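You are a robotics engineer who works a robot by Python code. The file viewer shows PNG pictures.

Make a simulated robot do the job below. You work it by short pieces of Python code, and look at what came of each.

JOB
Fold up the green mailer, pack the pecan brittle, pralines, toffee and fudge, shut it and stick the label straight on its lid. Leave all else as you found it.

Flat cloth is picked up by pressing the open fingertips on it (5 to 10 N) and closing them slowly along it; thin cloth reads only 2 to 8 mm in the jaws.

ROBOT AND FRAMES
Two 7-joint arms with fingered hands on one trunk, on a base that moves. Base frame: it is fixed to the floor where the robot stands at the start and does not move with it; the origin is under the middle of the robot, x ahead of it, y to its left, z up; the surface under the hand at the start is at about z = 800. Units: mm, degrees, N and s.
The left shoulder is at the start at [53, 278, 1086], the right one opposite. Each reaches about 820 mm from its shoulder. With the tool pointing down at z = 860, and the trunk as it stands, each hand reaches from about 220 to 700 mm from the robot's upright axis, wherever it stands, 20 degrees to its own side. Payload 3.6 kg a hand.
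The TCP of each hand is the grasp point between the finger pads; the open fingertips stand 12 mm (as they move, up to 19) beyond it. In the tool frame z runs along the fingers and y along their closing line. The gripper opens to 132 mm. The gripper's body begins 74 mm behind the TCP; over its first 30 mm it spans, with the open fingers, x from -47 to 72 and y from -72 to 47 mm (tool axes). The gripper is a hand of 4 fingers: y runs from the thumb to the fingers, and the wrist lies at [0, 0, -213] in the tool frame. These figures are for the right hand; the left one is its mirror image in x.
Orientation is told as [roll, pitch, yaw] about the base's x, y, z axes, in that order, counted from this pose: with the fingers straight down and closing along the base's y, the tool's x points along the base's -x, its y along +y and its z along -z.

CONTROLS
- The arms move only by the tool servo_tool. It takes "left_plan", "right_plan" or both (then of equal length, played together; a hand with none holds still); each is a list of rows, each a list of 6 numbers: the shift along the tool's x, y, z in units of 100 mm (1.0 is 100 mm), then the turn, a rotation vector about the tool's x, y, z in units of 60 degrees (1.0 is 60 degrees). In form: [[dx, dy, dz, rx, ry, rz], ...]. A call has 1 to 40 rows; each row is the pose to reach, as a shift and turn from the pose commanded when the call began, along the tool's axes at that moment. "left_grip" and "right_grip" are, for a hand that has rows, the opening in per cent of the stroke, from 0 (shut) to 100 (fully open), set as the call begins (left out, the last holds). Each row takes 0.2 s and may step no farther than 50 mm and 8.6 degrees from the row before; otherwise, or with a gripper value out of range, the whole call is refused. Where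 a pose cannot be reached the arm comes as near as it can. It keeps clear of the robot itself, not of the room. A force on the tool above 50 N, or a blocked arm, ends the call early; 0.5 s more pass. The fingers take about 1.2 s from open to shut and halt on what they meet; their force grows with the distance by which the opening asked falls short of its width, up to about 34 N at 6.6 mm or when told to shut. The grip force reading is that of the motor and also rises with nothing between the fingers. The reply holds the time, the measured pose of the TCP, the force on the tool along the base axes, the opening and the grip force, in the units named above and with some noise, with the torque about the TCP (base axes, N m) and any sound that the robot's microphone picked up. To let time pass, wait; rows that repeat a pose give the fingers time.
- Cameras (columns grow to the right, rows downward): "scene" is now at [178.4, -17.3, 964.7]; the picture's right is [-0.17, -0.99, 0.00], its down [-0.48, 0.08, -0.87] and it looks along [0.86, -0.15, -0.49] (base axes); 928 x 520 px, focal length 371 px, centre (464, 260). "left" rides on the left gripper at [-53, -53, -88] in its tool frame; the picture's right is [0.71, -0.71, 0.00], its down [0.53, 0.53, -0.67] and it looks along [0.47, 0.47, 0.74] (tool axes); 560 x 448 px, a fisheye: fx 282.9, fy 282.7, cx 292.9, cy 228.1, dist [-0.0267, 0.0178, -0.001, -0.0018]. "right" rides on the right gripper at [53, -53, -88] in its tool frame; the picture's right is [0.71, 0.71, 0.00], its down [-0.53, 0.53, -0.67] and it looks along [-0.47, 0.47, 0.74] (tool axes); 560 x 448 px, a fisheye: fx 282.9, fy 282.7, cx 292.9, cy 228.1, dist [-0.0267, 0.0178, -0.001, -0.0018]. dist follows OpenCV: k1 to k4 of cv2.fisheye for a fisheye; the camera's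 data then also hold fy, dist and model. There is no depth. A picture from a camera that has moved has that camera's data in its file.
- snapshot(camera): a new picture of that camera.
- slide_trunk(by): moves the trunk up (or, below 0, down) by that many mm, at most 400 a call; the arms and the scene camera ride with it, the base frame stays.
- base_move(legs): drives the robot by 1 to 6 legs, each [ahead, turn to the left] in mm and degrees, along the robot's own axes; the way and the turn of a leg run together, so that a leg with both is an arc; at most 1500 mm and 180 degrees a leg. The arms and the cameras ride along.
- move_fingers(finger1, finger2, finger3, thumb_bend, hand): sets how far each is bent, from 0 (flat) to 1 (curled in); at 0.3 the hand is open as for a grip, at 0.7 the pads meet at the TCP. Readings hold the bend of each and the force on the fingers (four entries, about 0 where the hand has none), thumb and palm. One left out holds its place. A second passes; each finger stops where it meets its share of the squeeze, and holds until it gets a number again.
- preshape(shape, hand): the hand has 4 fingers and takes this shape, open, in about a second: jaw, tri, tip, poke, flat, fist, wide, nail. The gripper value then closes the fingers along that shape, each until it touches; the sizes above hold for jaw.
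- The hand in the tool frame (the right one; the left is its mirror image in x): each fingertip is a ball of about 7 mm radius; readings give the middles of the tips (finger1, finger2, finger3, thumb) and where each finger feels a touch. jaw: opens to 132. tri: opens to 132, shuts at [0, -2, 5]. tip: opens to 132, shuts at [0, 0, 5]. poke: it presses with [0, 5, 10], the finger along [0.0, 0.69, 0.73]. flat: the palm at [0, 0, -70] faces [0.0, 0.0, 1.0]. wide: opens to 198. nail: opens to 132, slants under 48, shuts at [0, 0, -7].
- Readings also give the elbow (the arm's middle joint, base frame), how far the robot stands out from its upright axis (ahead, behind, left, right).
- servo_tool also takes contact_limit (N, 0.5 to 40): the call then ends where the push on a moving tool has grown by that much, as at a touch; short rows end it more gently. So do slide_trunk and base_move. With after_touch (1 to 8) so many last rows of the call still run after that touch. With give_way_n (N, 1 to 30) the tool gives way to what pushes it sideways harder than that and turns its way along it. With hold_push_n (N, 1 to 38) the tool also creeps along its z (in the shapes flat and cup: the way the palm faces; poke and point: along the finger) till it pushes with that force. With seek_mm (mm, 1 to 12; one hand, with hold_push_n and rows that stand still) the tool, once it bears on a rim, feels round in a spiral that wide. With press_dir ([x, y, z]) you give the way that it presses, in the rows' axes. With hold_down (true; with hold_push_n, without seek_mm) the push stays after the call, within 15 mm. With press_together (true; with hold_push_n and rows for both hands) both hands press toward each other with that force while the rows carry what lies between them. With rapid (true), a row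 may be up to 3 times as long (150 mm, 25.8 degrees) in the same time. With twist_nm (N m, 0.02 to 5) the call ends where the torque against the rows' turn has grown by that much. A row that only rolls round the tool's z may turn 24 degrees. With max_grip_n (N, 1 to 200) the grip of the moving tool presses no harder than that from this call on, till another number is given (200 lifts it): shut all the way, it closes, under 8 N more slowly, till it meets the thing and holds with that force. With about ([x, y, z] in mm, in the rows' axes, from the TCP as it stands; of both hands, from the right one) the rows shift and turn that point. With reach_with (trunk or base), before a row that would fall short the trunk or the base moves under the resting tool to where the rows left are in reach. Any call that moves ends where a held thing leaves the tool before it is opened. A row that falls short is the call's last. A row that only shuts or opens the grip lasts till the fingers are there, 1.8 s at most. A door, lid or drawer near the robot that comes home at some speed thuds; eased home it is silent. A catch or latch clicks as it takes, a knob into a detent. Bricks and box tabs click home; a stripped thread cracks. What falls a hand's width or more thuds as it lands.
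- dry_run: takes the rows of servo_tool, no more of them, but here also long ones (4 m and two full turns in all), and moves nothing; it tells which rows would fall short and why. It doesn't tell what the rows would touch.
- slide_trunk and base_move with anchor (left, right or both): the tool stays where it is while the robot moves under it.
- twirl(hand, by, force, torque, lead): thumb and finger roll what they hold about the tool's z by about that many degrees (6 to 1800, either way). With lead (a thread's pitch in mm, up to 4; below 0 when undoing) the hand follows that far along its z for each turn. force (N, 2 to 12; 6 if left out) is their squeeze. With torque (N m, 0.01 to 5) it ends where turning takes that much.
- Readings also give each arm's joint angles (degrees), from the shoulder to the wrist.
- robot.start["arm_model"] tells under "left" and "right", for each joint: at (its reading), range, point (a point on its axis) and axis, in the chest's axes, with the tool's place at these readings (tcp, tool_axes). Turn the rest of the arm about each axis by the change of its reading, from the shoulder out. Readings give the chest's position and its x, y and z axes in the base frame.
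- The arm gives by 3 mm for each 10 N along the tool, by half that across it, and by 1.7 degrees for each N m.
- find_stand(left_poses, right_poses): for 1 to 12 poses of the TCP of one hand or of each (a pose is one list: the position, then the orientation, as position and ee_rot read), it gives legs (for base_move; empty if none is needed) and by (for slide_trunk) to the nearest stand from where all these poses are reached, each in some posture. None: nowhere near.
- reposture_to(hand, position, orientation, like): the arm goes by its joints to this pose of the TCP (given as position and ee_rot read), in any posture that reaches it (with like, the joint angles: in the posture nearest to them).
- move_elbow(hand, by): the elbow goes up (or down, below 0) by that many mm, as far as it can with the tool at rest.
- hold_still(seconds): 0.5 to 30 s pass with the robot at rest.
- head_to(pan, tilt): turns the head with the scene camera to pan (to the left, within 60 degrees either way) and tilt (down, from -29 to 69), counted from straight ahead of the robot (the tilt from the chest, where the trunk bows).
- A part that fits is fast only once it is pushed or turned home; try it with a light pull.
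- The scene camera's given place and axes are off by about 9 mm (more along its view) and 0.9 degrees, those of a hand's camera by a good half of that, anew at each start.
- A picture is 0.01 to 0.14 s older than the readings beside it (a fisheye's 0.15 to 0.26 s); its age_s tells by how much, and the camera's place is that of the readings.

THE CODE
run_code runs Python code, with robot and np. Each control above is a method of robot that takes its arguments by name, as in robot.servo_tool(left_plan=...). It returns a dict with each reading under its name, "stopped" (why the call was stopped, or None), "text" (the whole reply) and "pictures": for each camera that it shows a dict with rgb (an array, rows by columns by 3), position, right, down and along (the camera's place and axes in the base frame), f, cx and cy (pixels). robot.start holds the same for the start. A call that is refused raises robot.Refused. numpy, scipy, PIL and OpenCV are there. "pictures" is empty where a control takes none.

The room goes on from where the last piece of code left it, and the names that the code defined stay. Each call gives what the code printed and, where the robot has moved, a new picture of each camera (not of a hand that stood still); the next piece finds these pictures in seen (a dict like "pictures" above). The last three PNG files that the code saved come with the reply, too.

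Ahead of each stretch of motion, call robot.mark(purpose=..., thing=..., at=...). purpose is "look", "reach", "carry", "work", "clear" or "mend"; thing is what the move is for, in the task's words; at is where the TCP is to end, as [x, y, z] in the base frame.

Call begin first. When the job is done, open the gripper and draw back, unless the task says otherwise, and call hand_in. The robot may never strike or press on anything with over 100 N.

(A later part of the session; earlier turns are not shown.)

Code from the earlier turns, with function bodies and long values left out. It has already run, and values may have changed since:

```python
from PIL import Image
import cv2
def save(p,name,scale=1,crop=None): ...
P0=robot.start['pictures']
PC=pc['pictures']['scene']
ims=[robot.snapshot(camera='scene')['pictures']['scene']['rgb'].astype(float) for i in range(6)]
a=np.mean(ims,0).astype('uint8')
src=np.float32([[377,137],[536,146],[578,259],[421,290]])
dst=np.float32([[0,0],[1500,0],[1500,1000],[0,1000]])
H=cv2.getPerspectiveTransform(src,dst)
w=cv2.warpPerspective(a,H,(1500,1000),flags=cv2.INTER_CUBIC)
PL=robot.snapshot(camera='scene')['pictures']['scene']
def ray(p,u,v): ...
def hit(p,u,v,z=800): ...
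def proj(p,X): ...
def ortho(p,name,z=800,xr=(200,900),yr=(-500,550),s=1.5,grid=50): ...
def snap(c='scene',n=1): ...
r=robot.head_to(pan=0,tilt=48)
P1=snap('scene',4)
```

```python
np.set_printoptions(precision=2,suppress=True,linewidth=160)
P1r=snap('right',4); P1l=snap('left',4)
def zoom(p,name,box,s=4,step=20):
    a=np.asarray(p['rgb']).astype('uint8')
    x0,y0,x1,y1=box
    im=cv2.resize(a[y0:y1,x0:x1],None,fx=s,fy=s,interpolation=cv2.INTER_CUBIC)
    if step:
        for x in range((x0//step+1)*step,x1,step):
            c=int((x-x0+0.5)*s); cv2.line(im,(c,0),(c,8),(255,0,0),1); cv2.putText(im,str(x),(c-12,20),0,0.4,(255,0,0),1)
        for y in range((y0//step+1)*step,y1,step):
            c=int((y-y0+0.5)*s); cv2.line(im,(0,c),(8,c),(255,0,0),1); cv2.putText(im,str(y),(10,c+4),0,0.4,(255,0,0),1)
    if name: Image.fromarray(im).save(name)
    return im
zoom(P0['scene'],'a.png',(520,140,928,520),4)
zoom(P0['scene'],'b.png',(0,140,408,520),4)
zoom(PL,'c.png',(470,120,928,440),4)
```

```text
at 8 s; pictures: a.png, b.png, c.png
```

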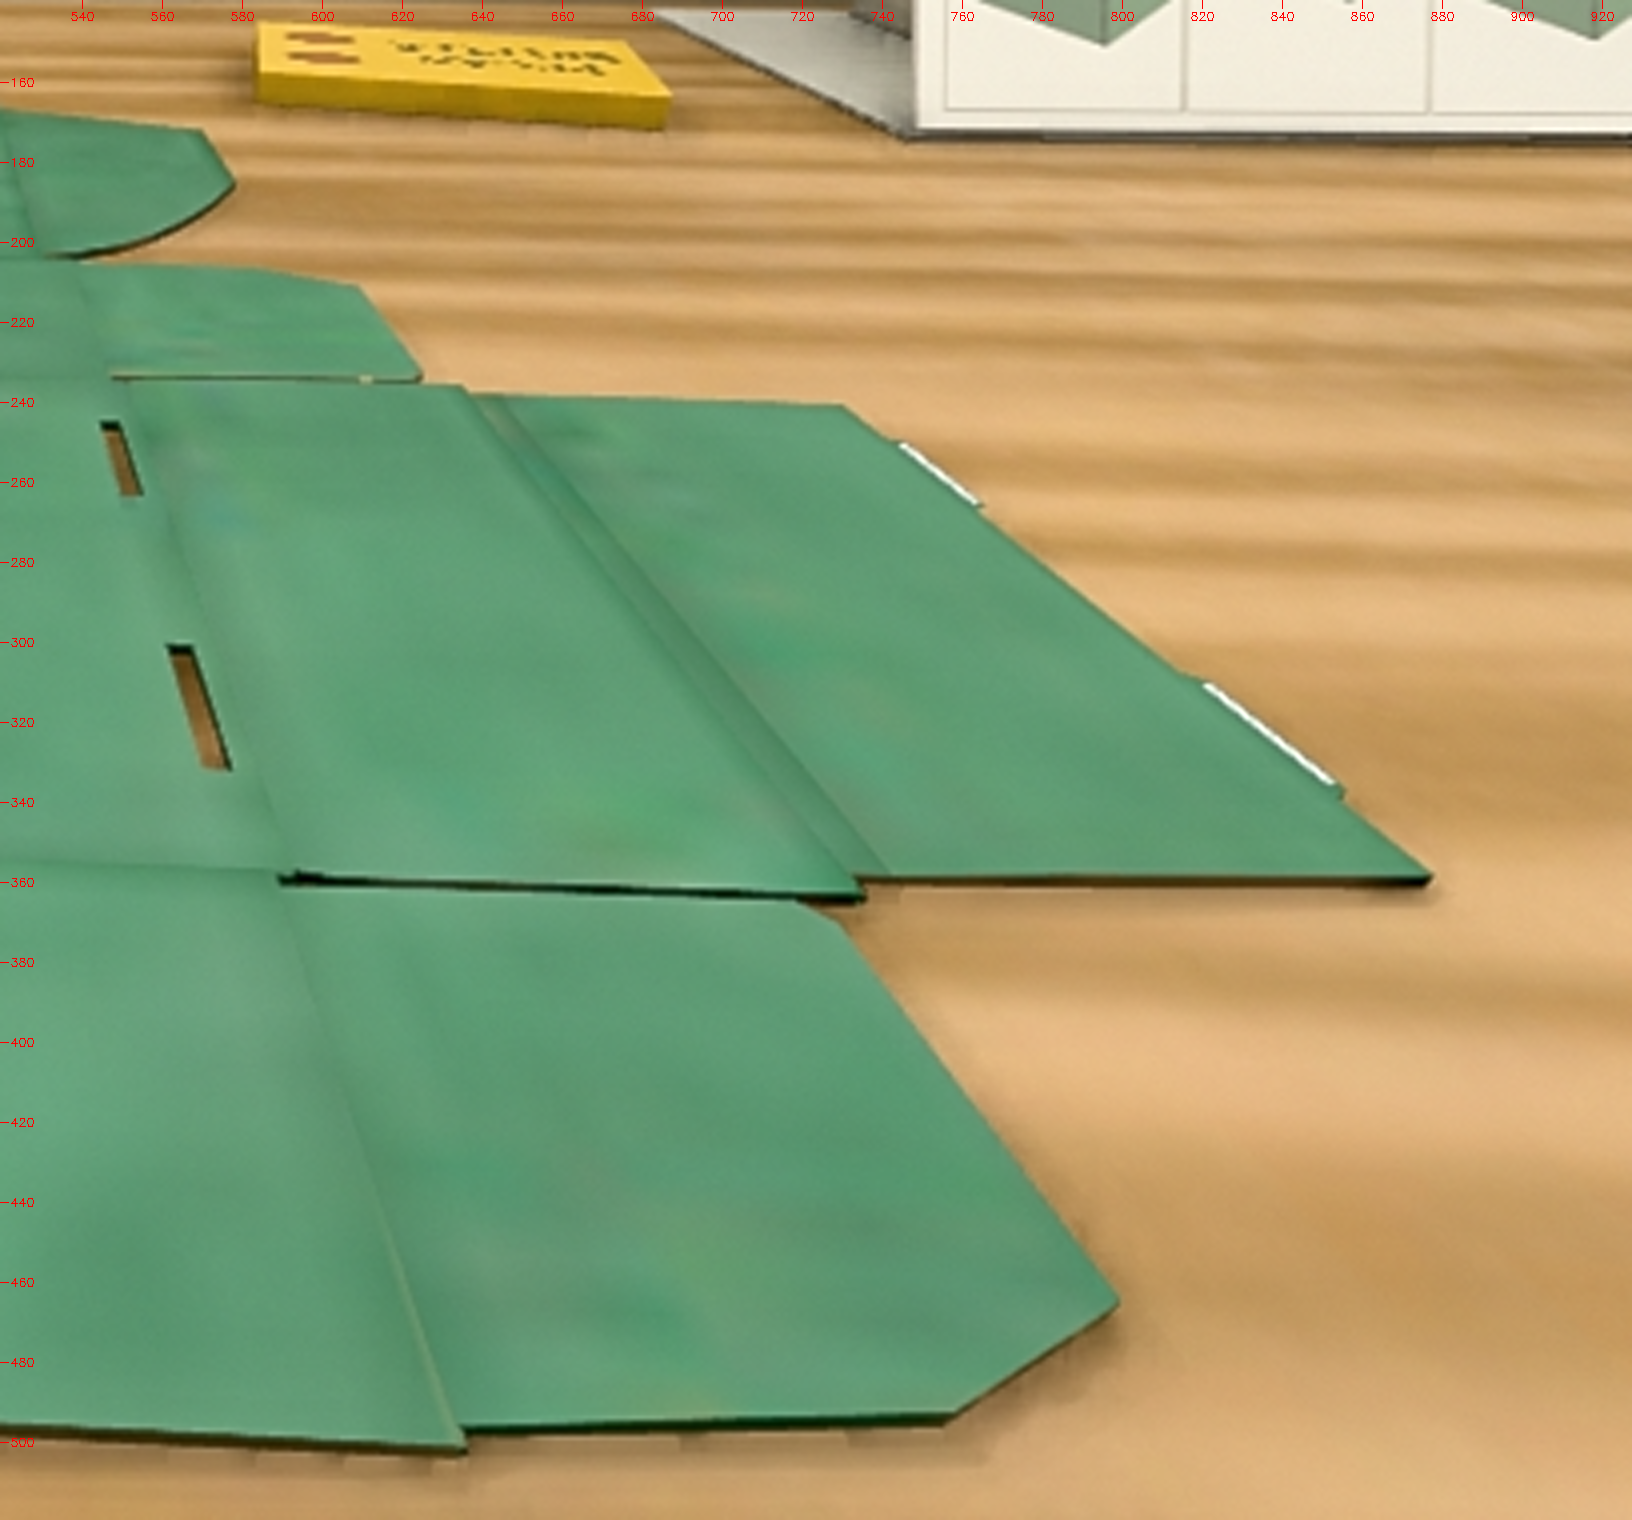

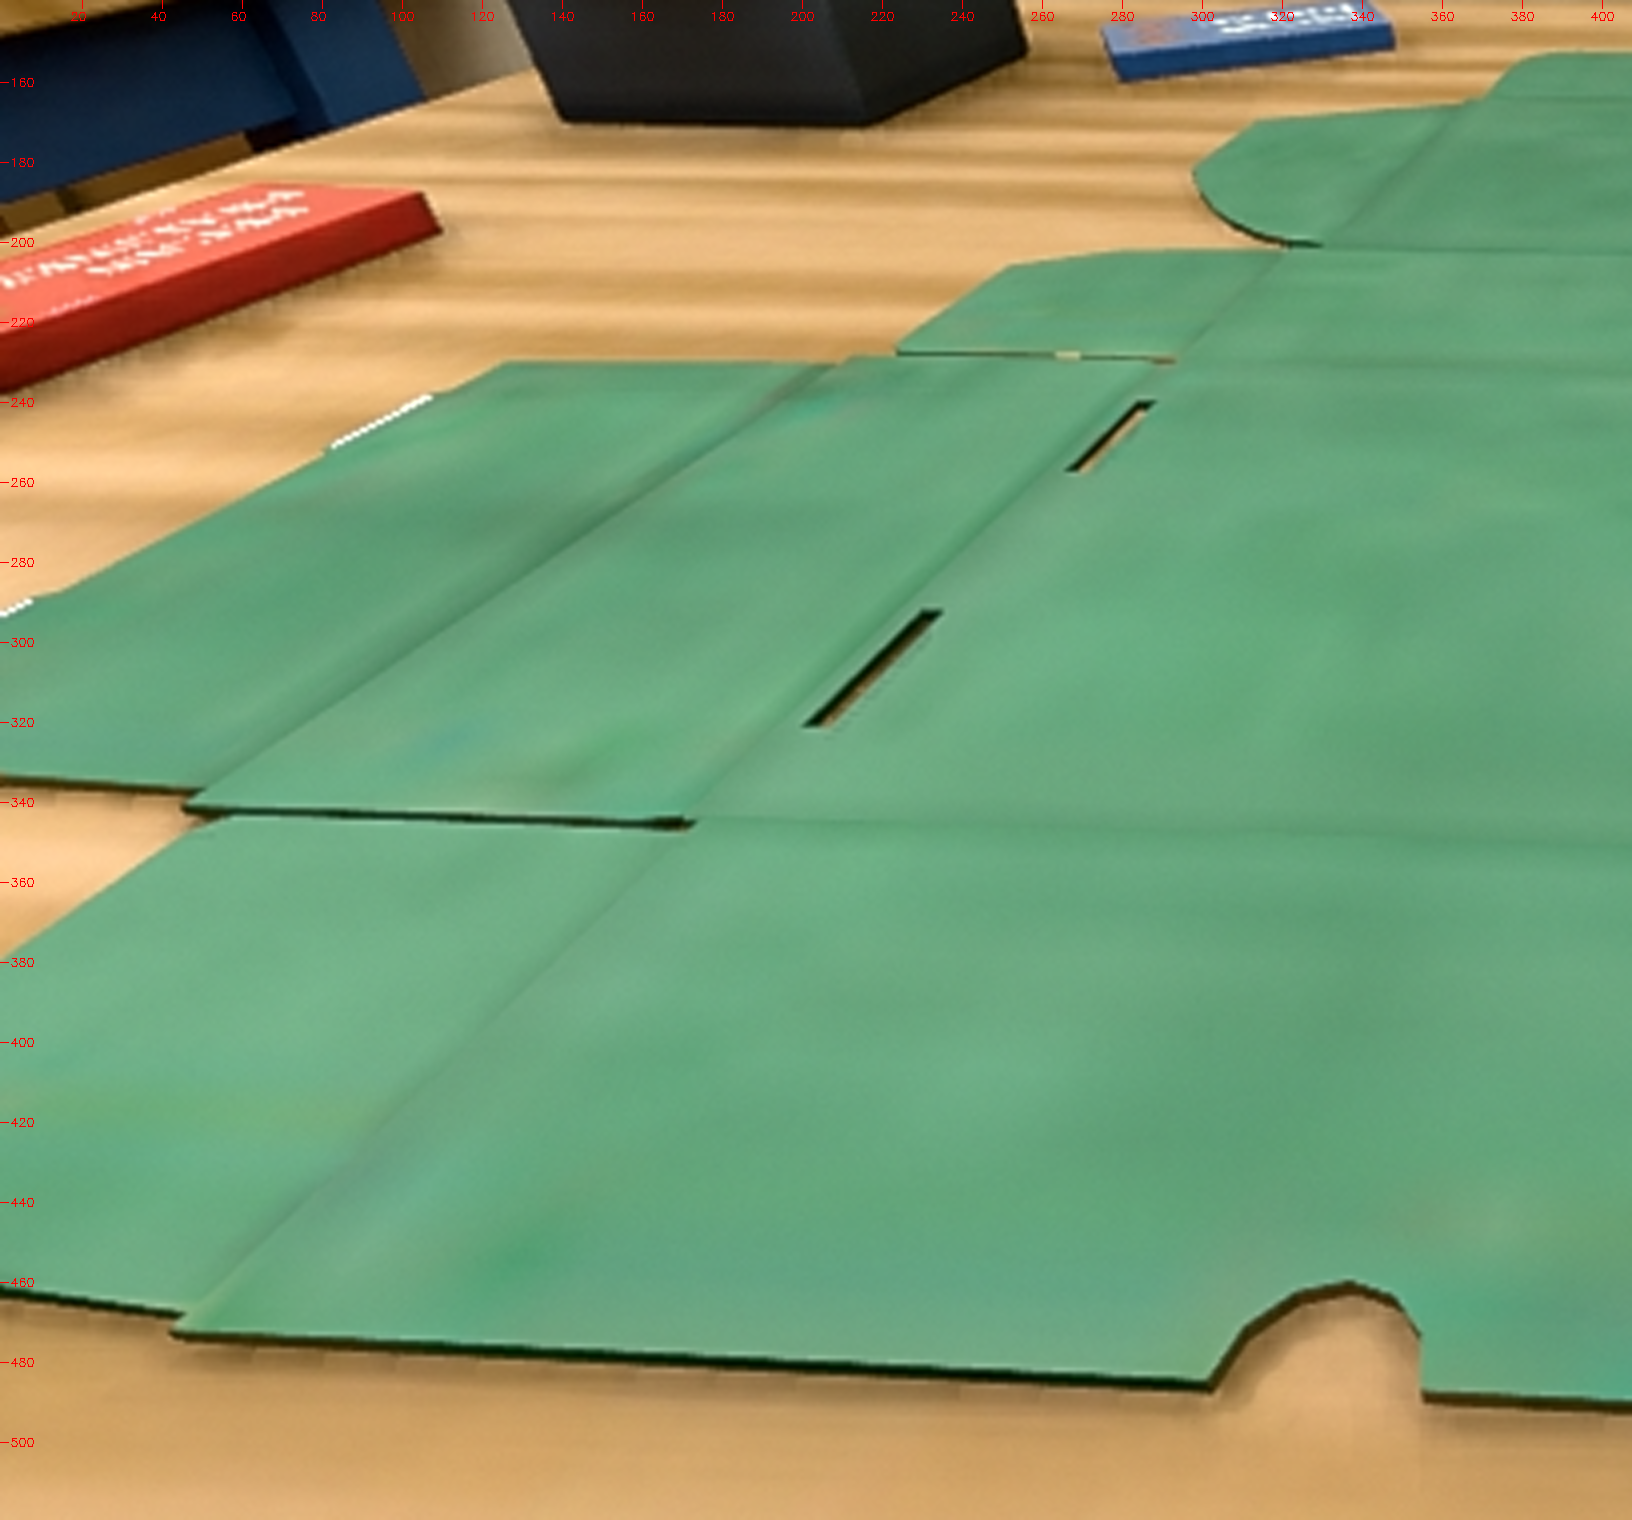

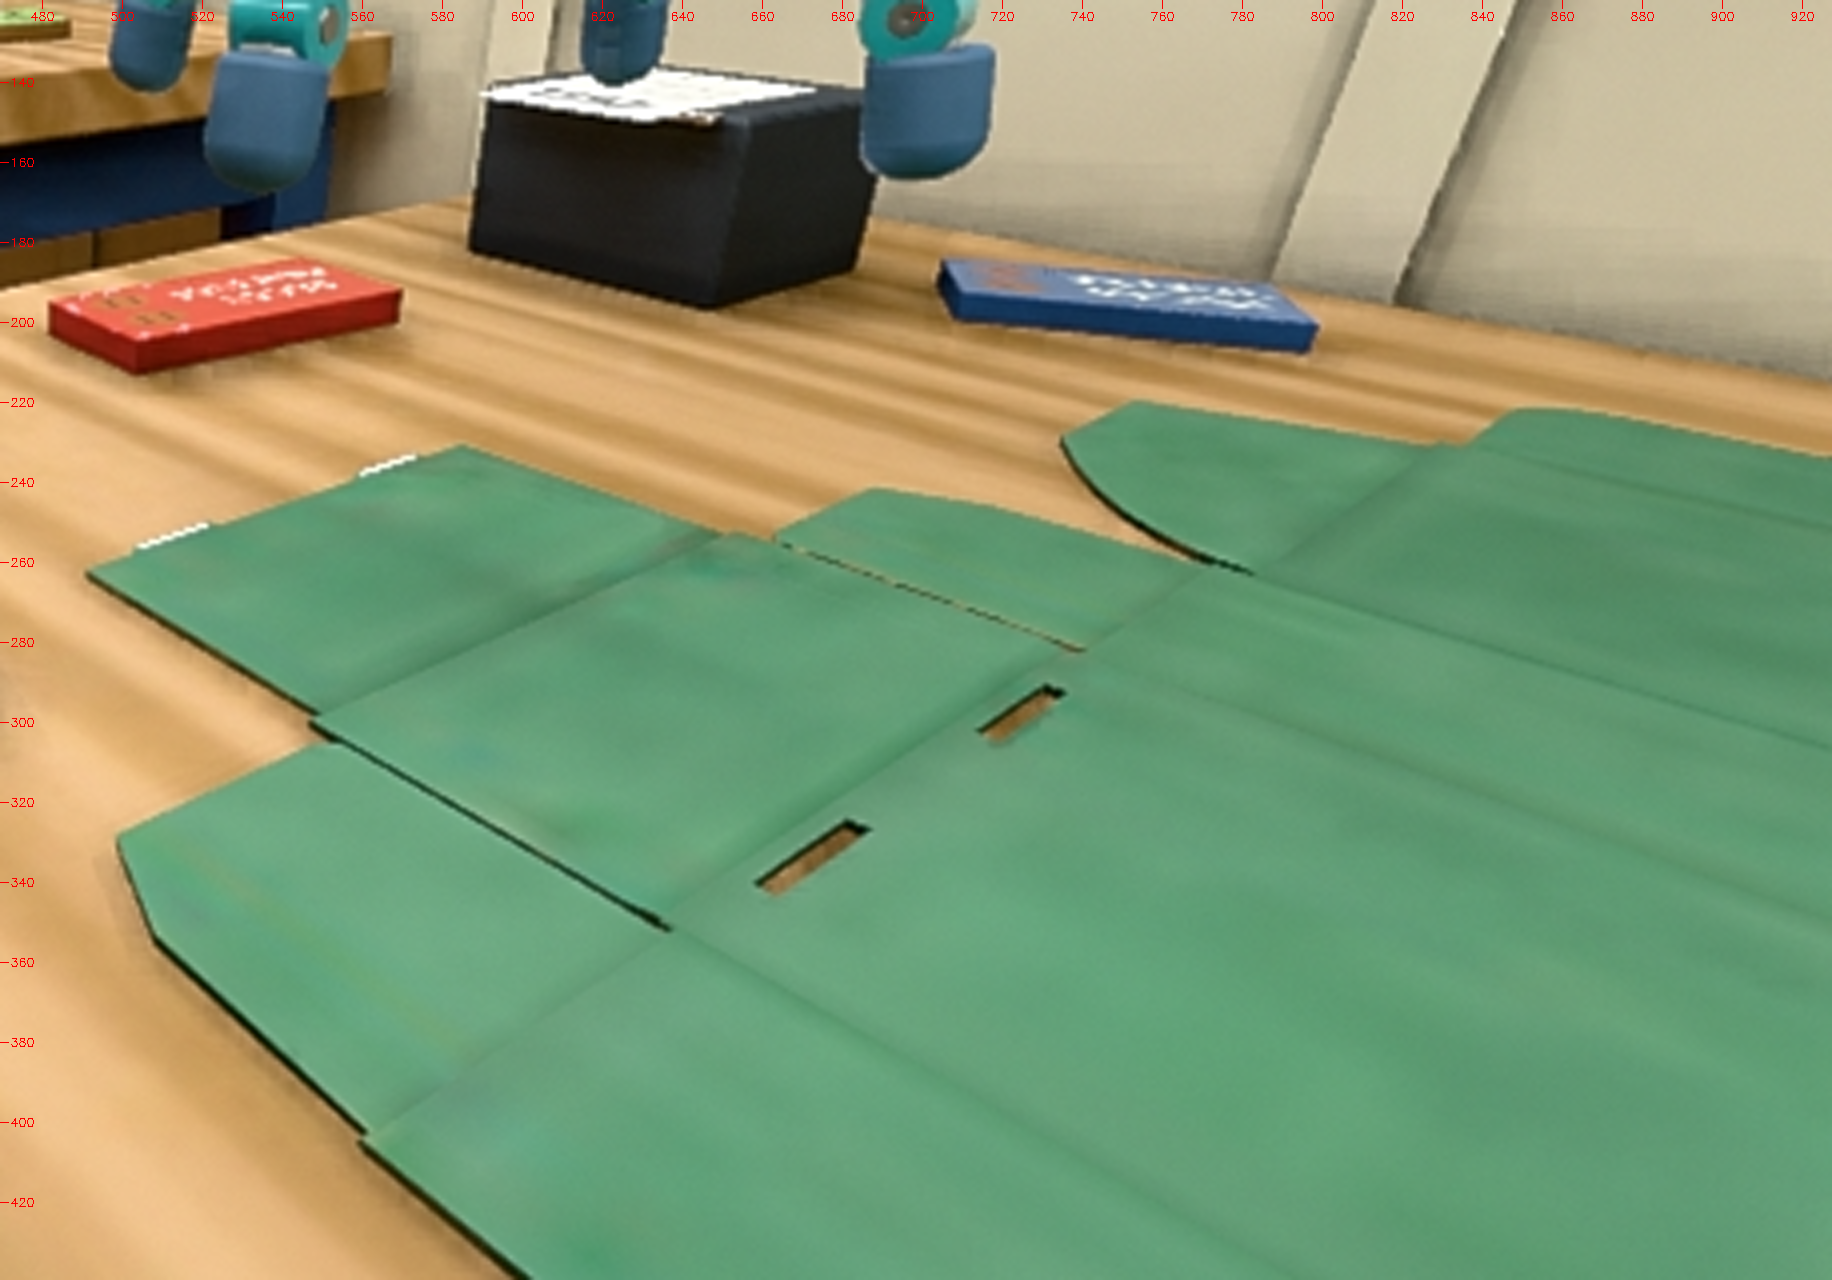

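```python
zoom(P1,'a.png',(440,90,800,470),4)
zoom(P1,'b.png',(190,90,550,470),4)
zoom(PC,'c.png',(100,270,520,520),4)
```

```text
at 8 s; pictures: a.png, b.png, c.png
```

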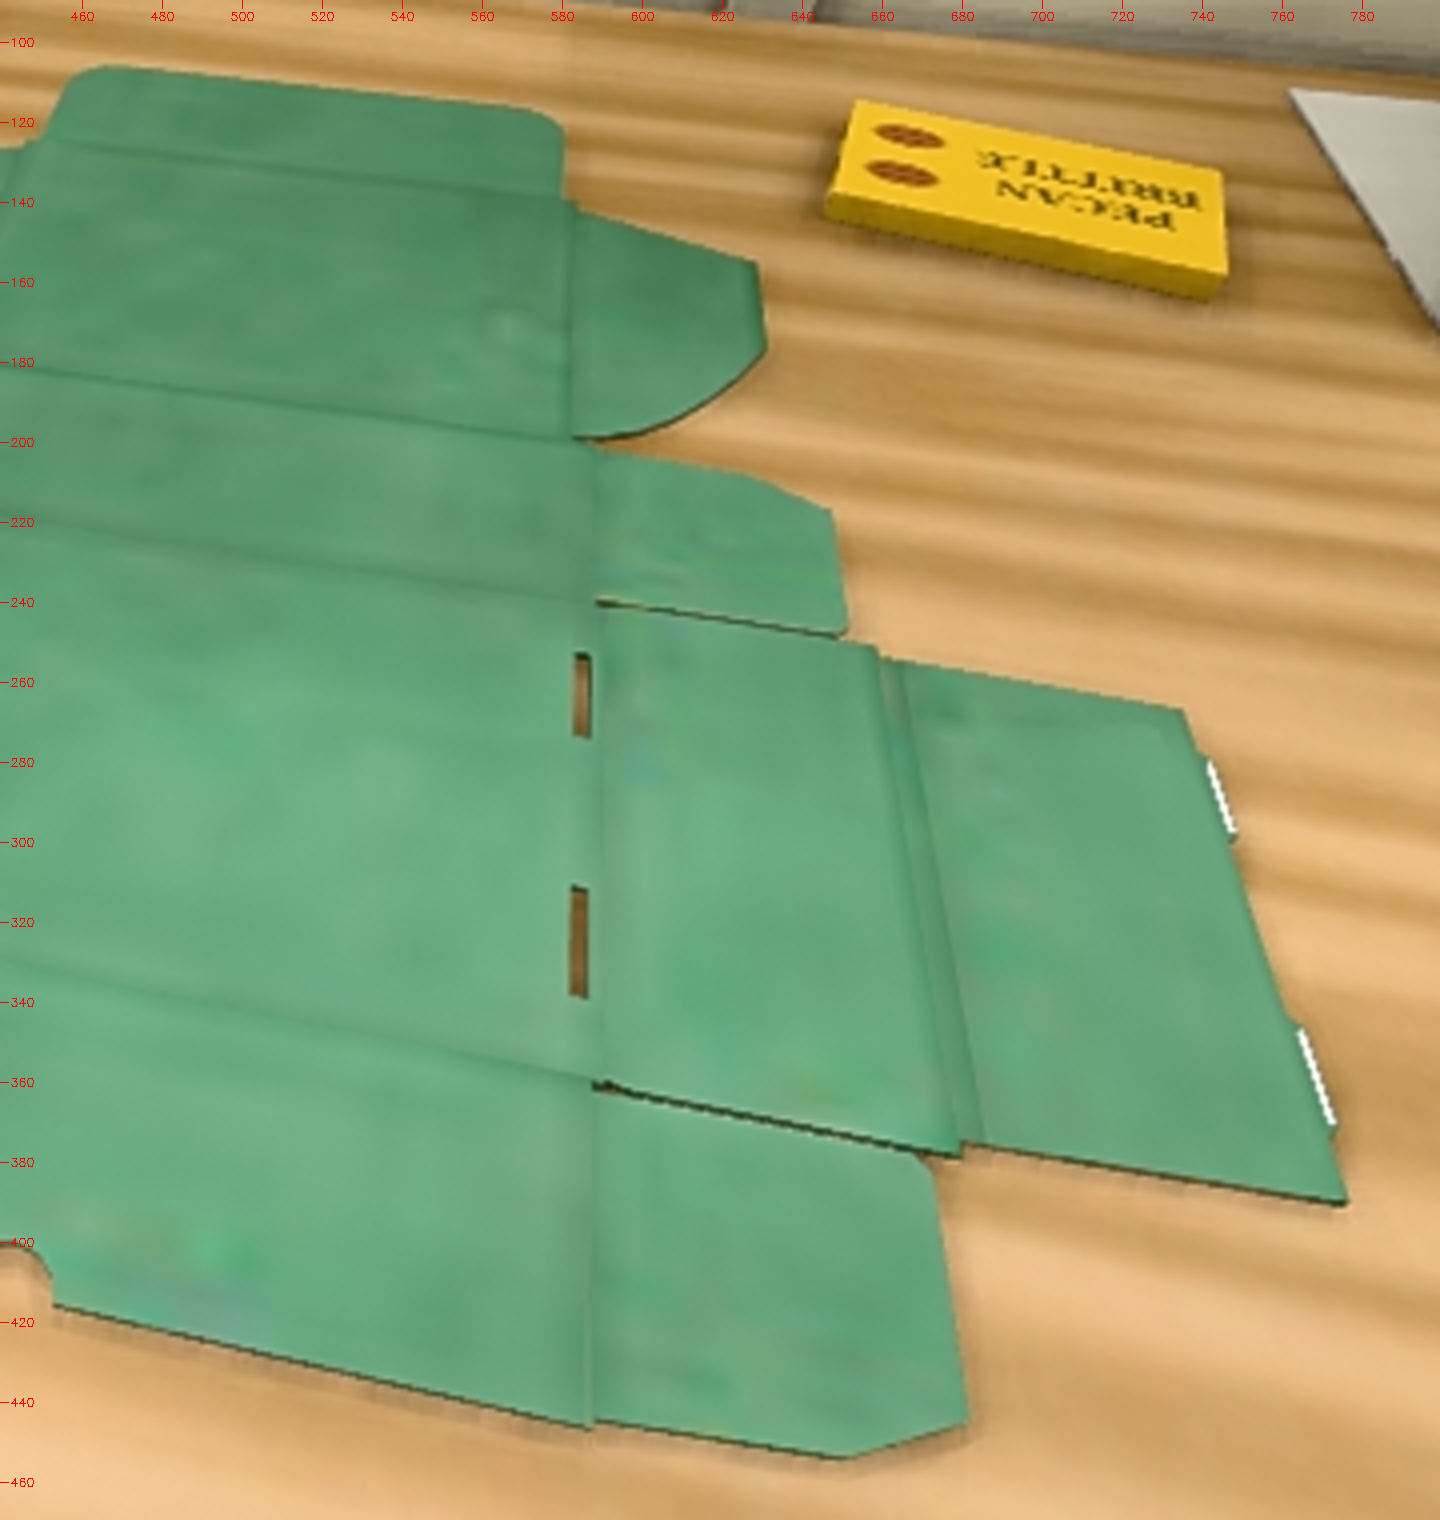

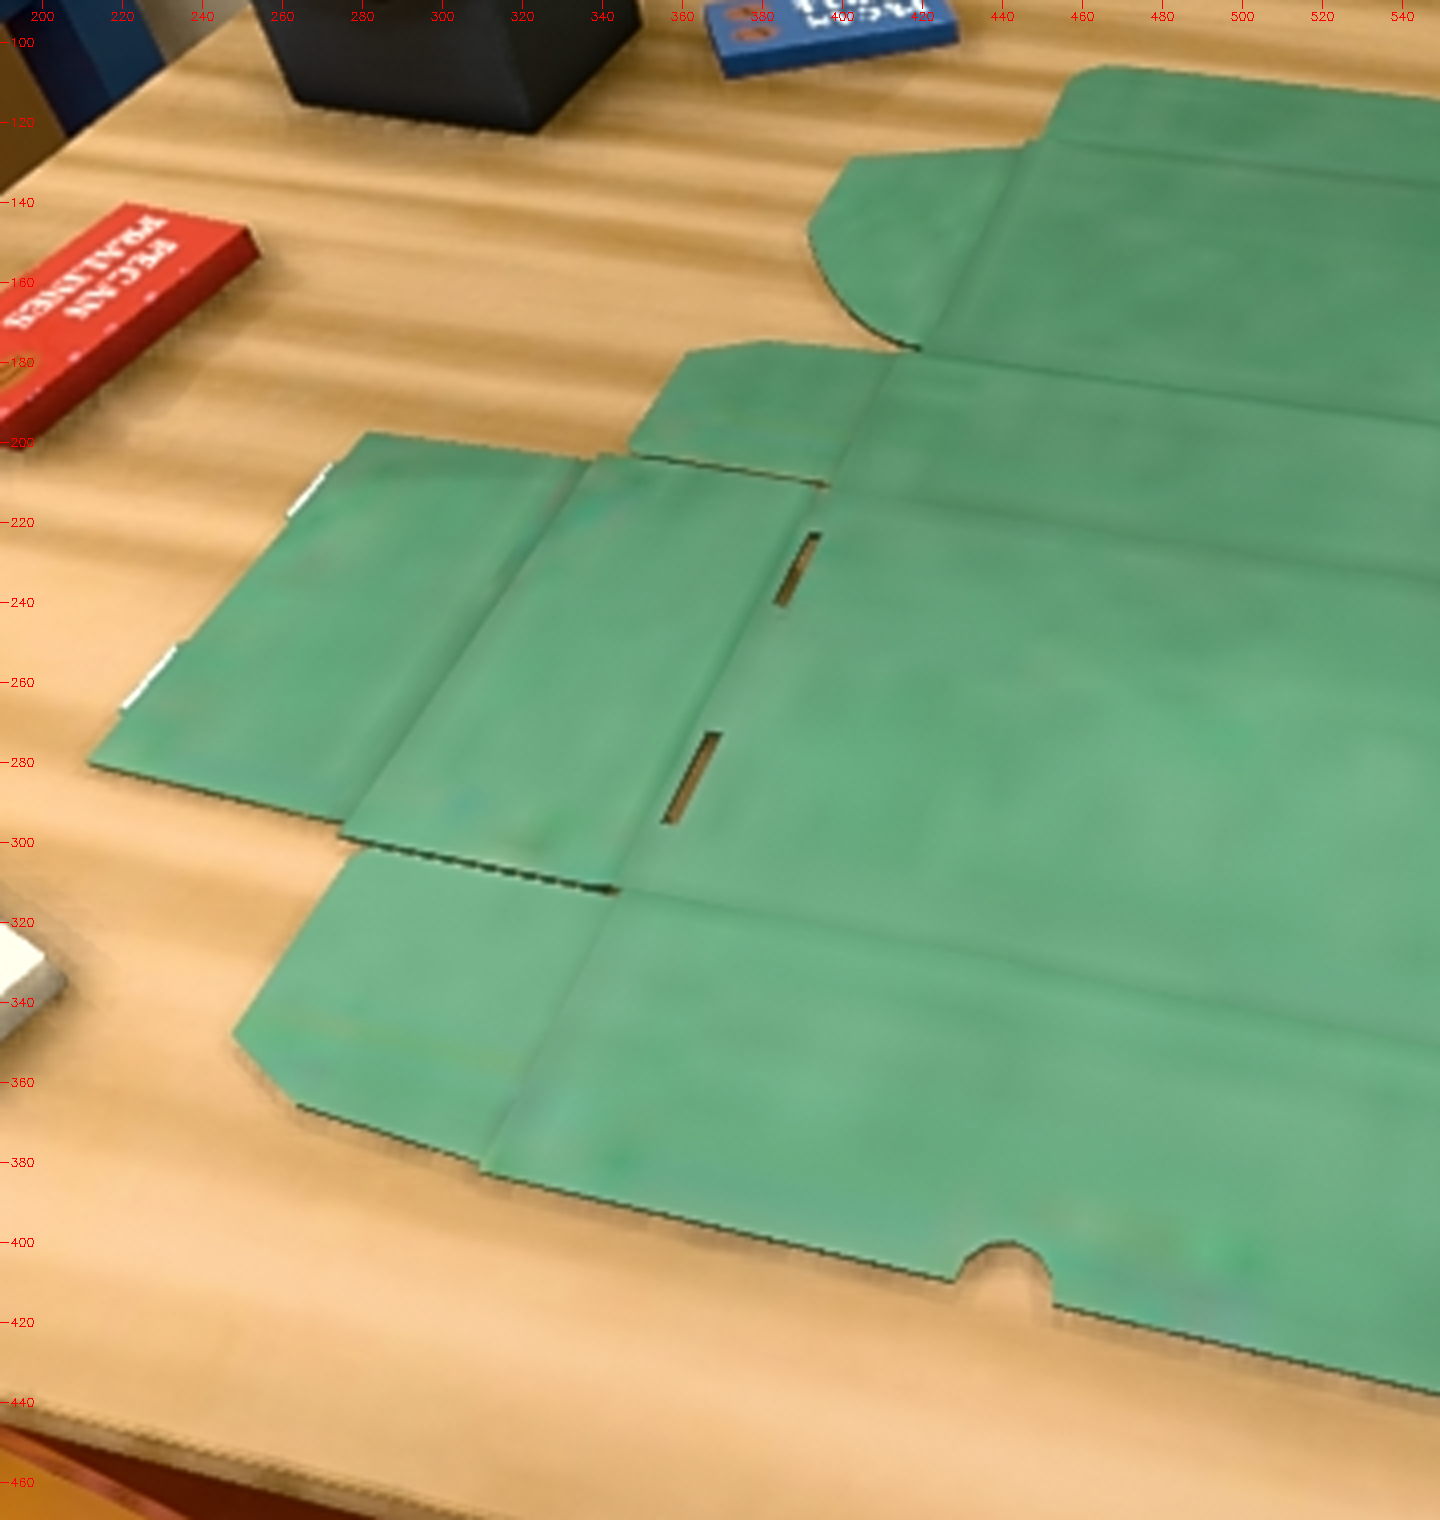

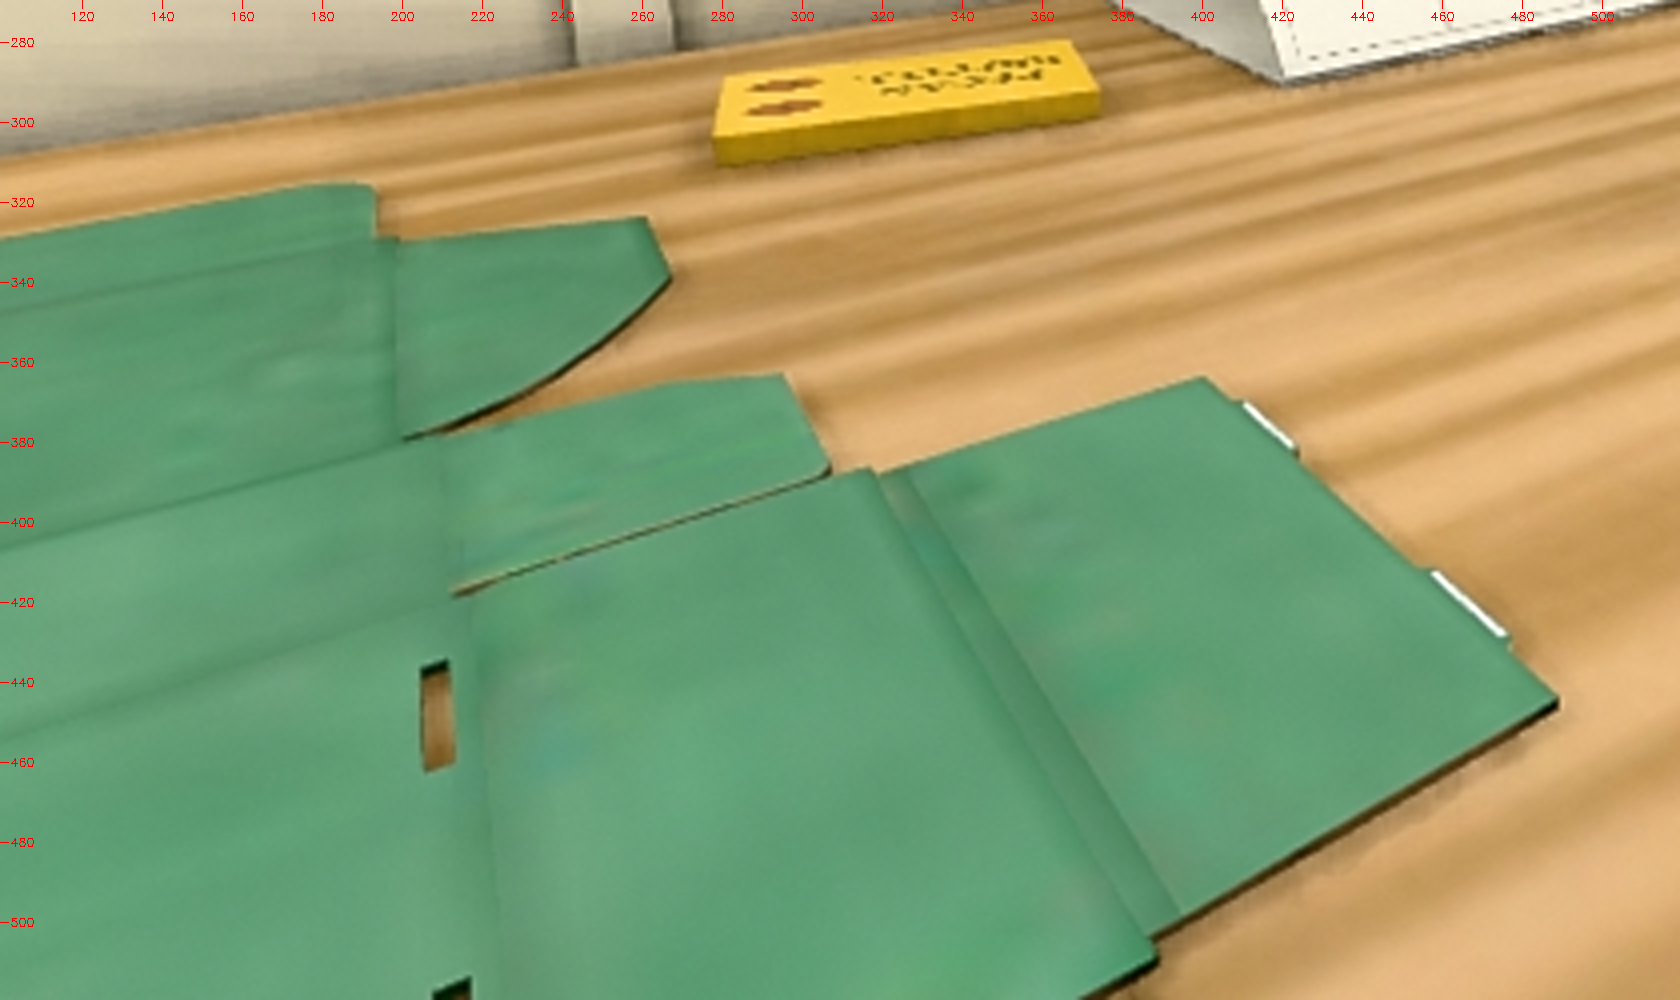

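```python
zoom(P0['left'],'a.png',(110,0,560,260),4)
zoom(P0['right'],'b.png',(150,0,560,330),4)
im1=zoom(P1l,None,(180,0,540,140),4);im2=zoom(P1r,None,(150,0,510,260),4)
Image.fromarray(np.vstack([im1,im2])).save('c.png')
```

```text
at 8 s; pictures: a.png, b.png, c.png
```

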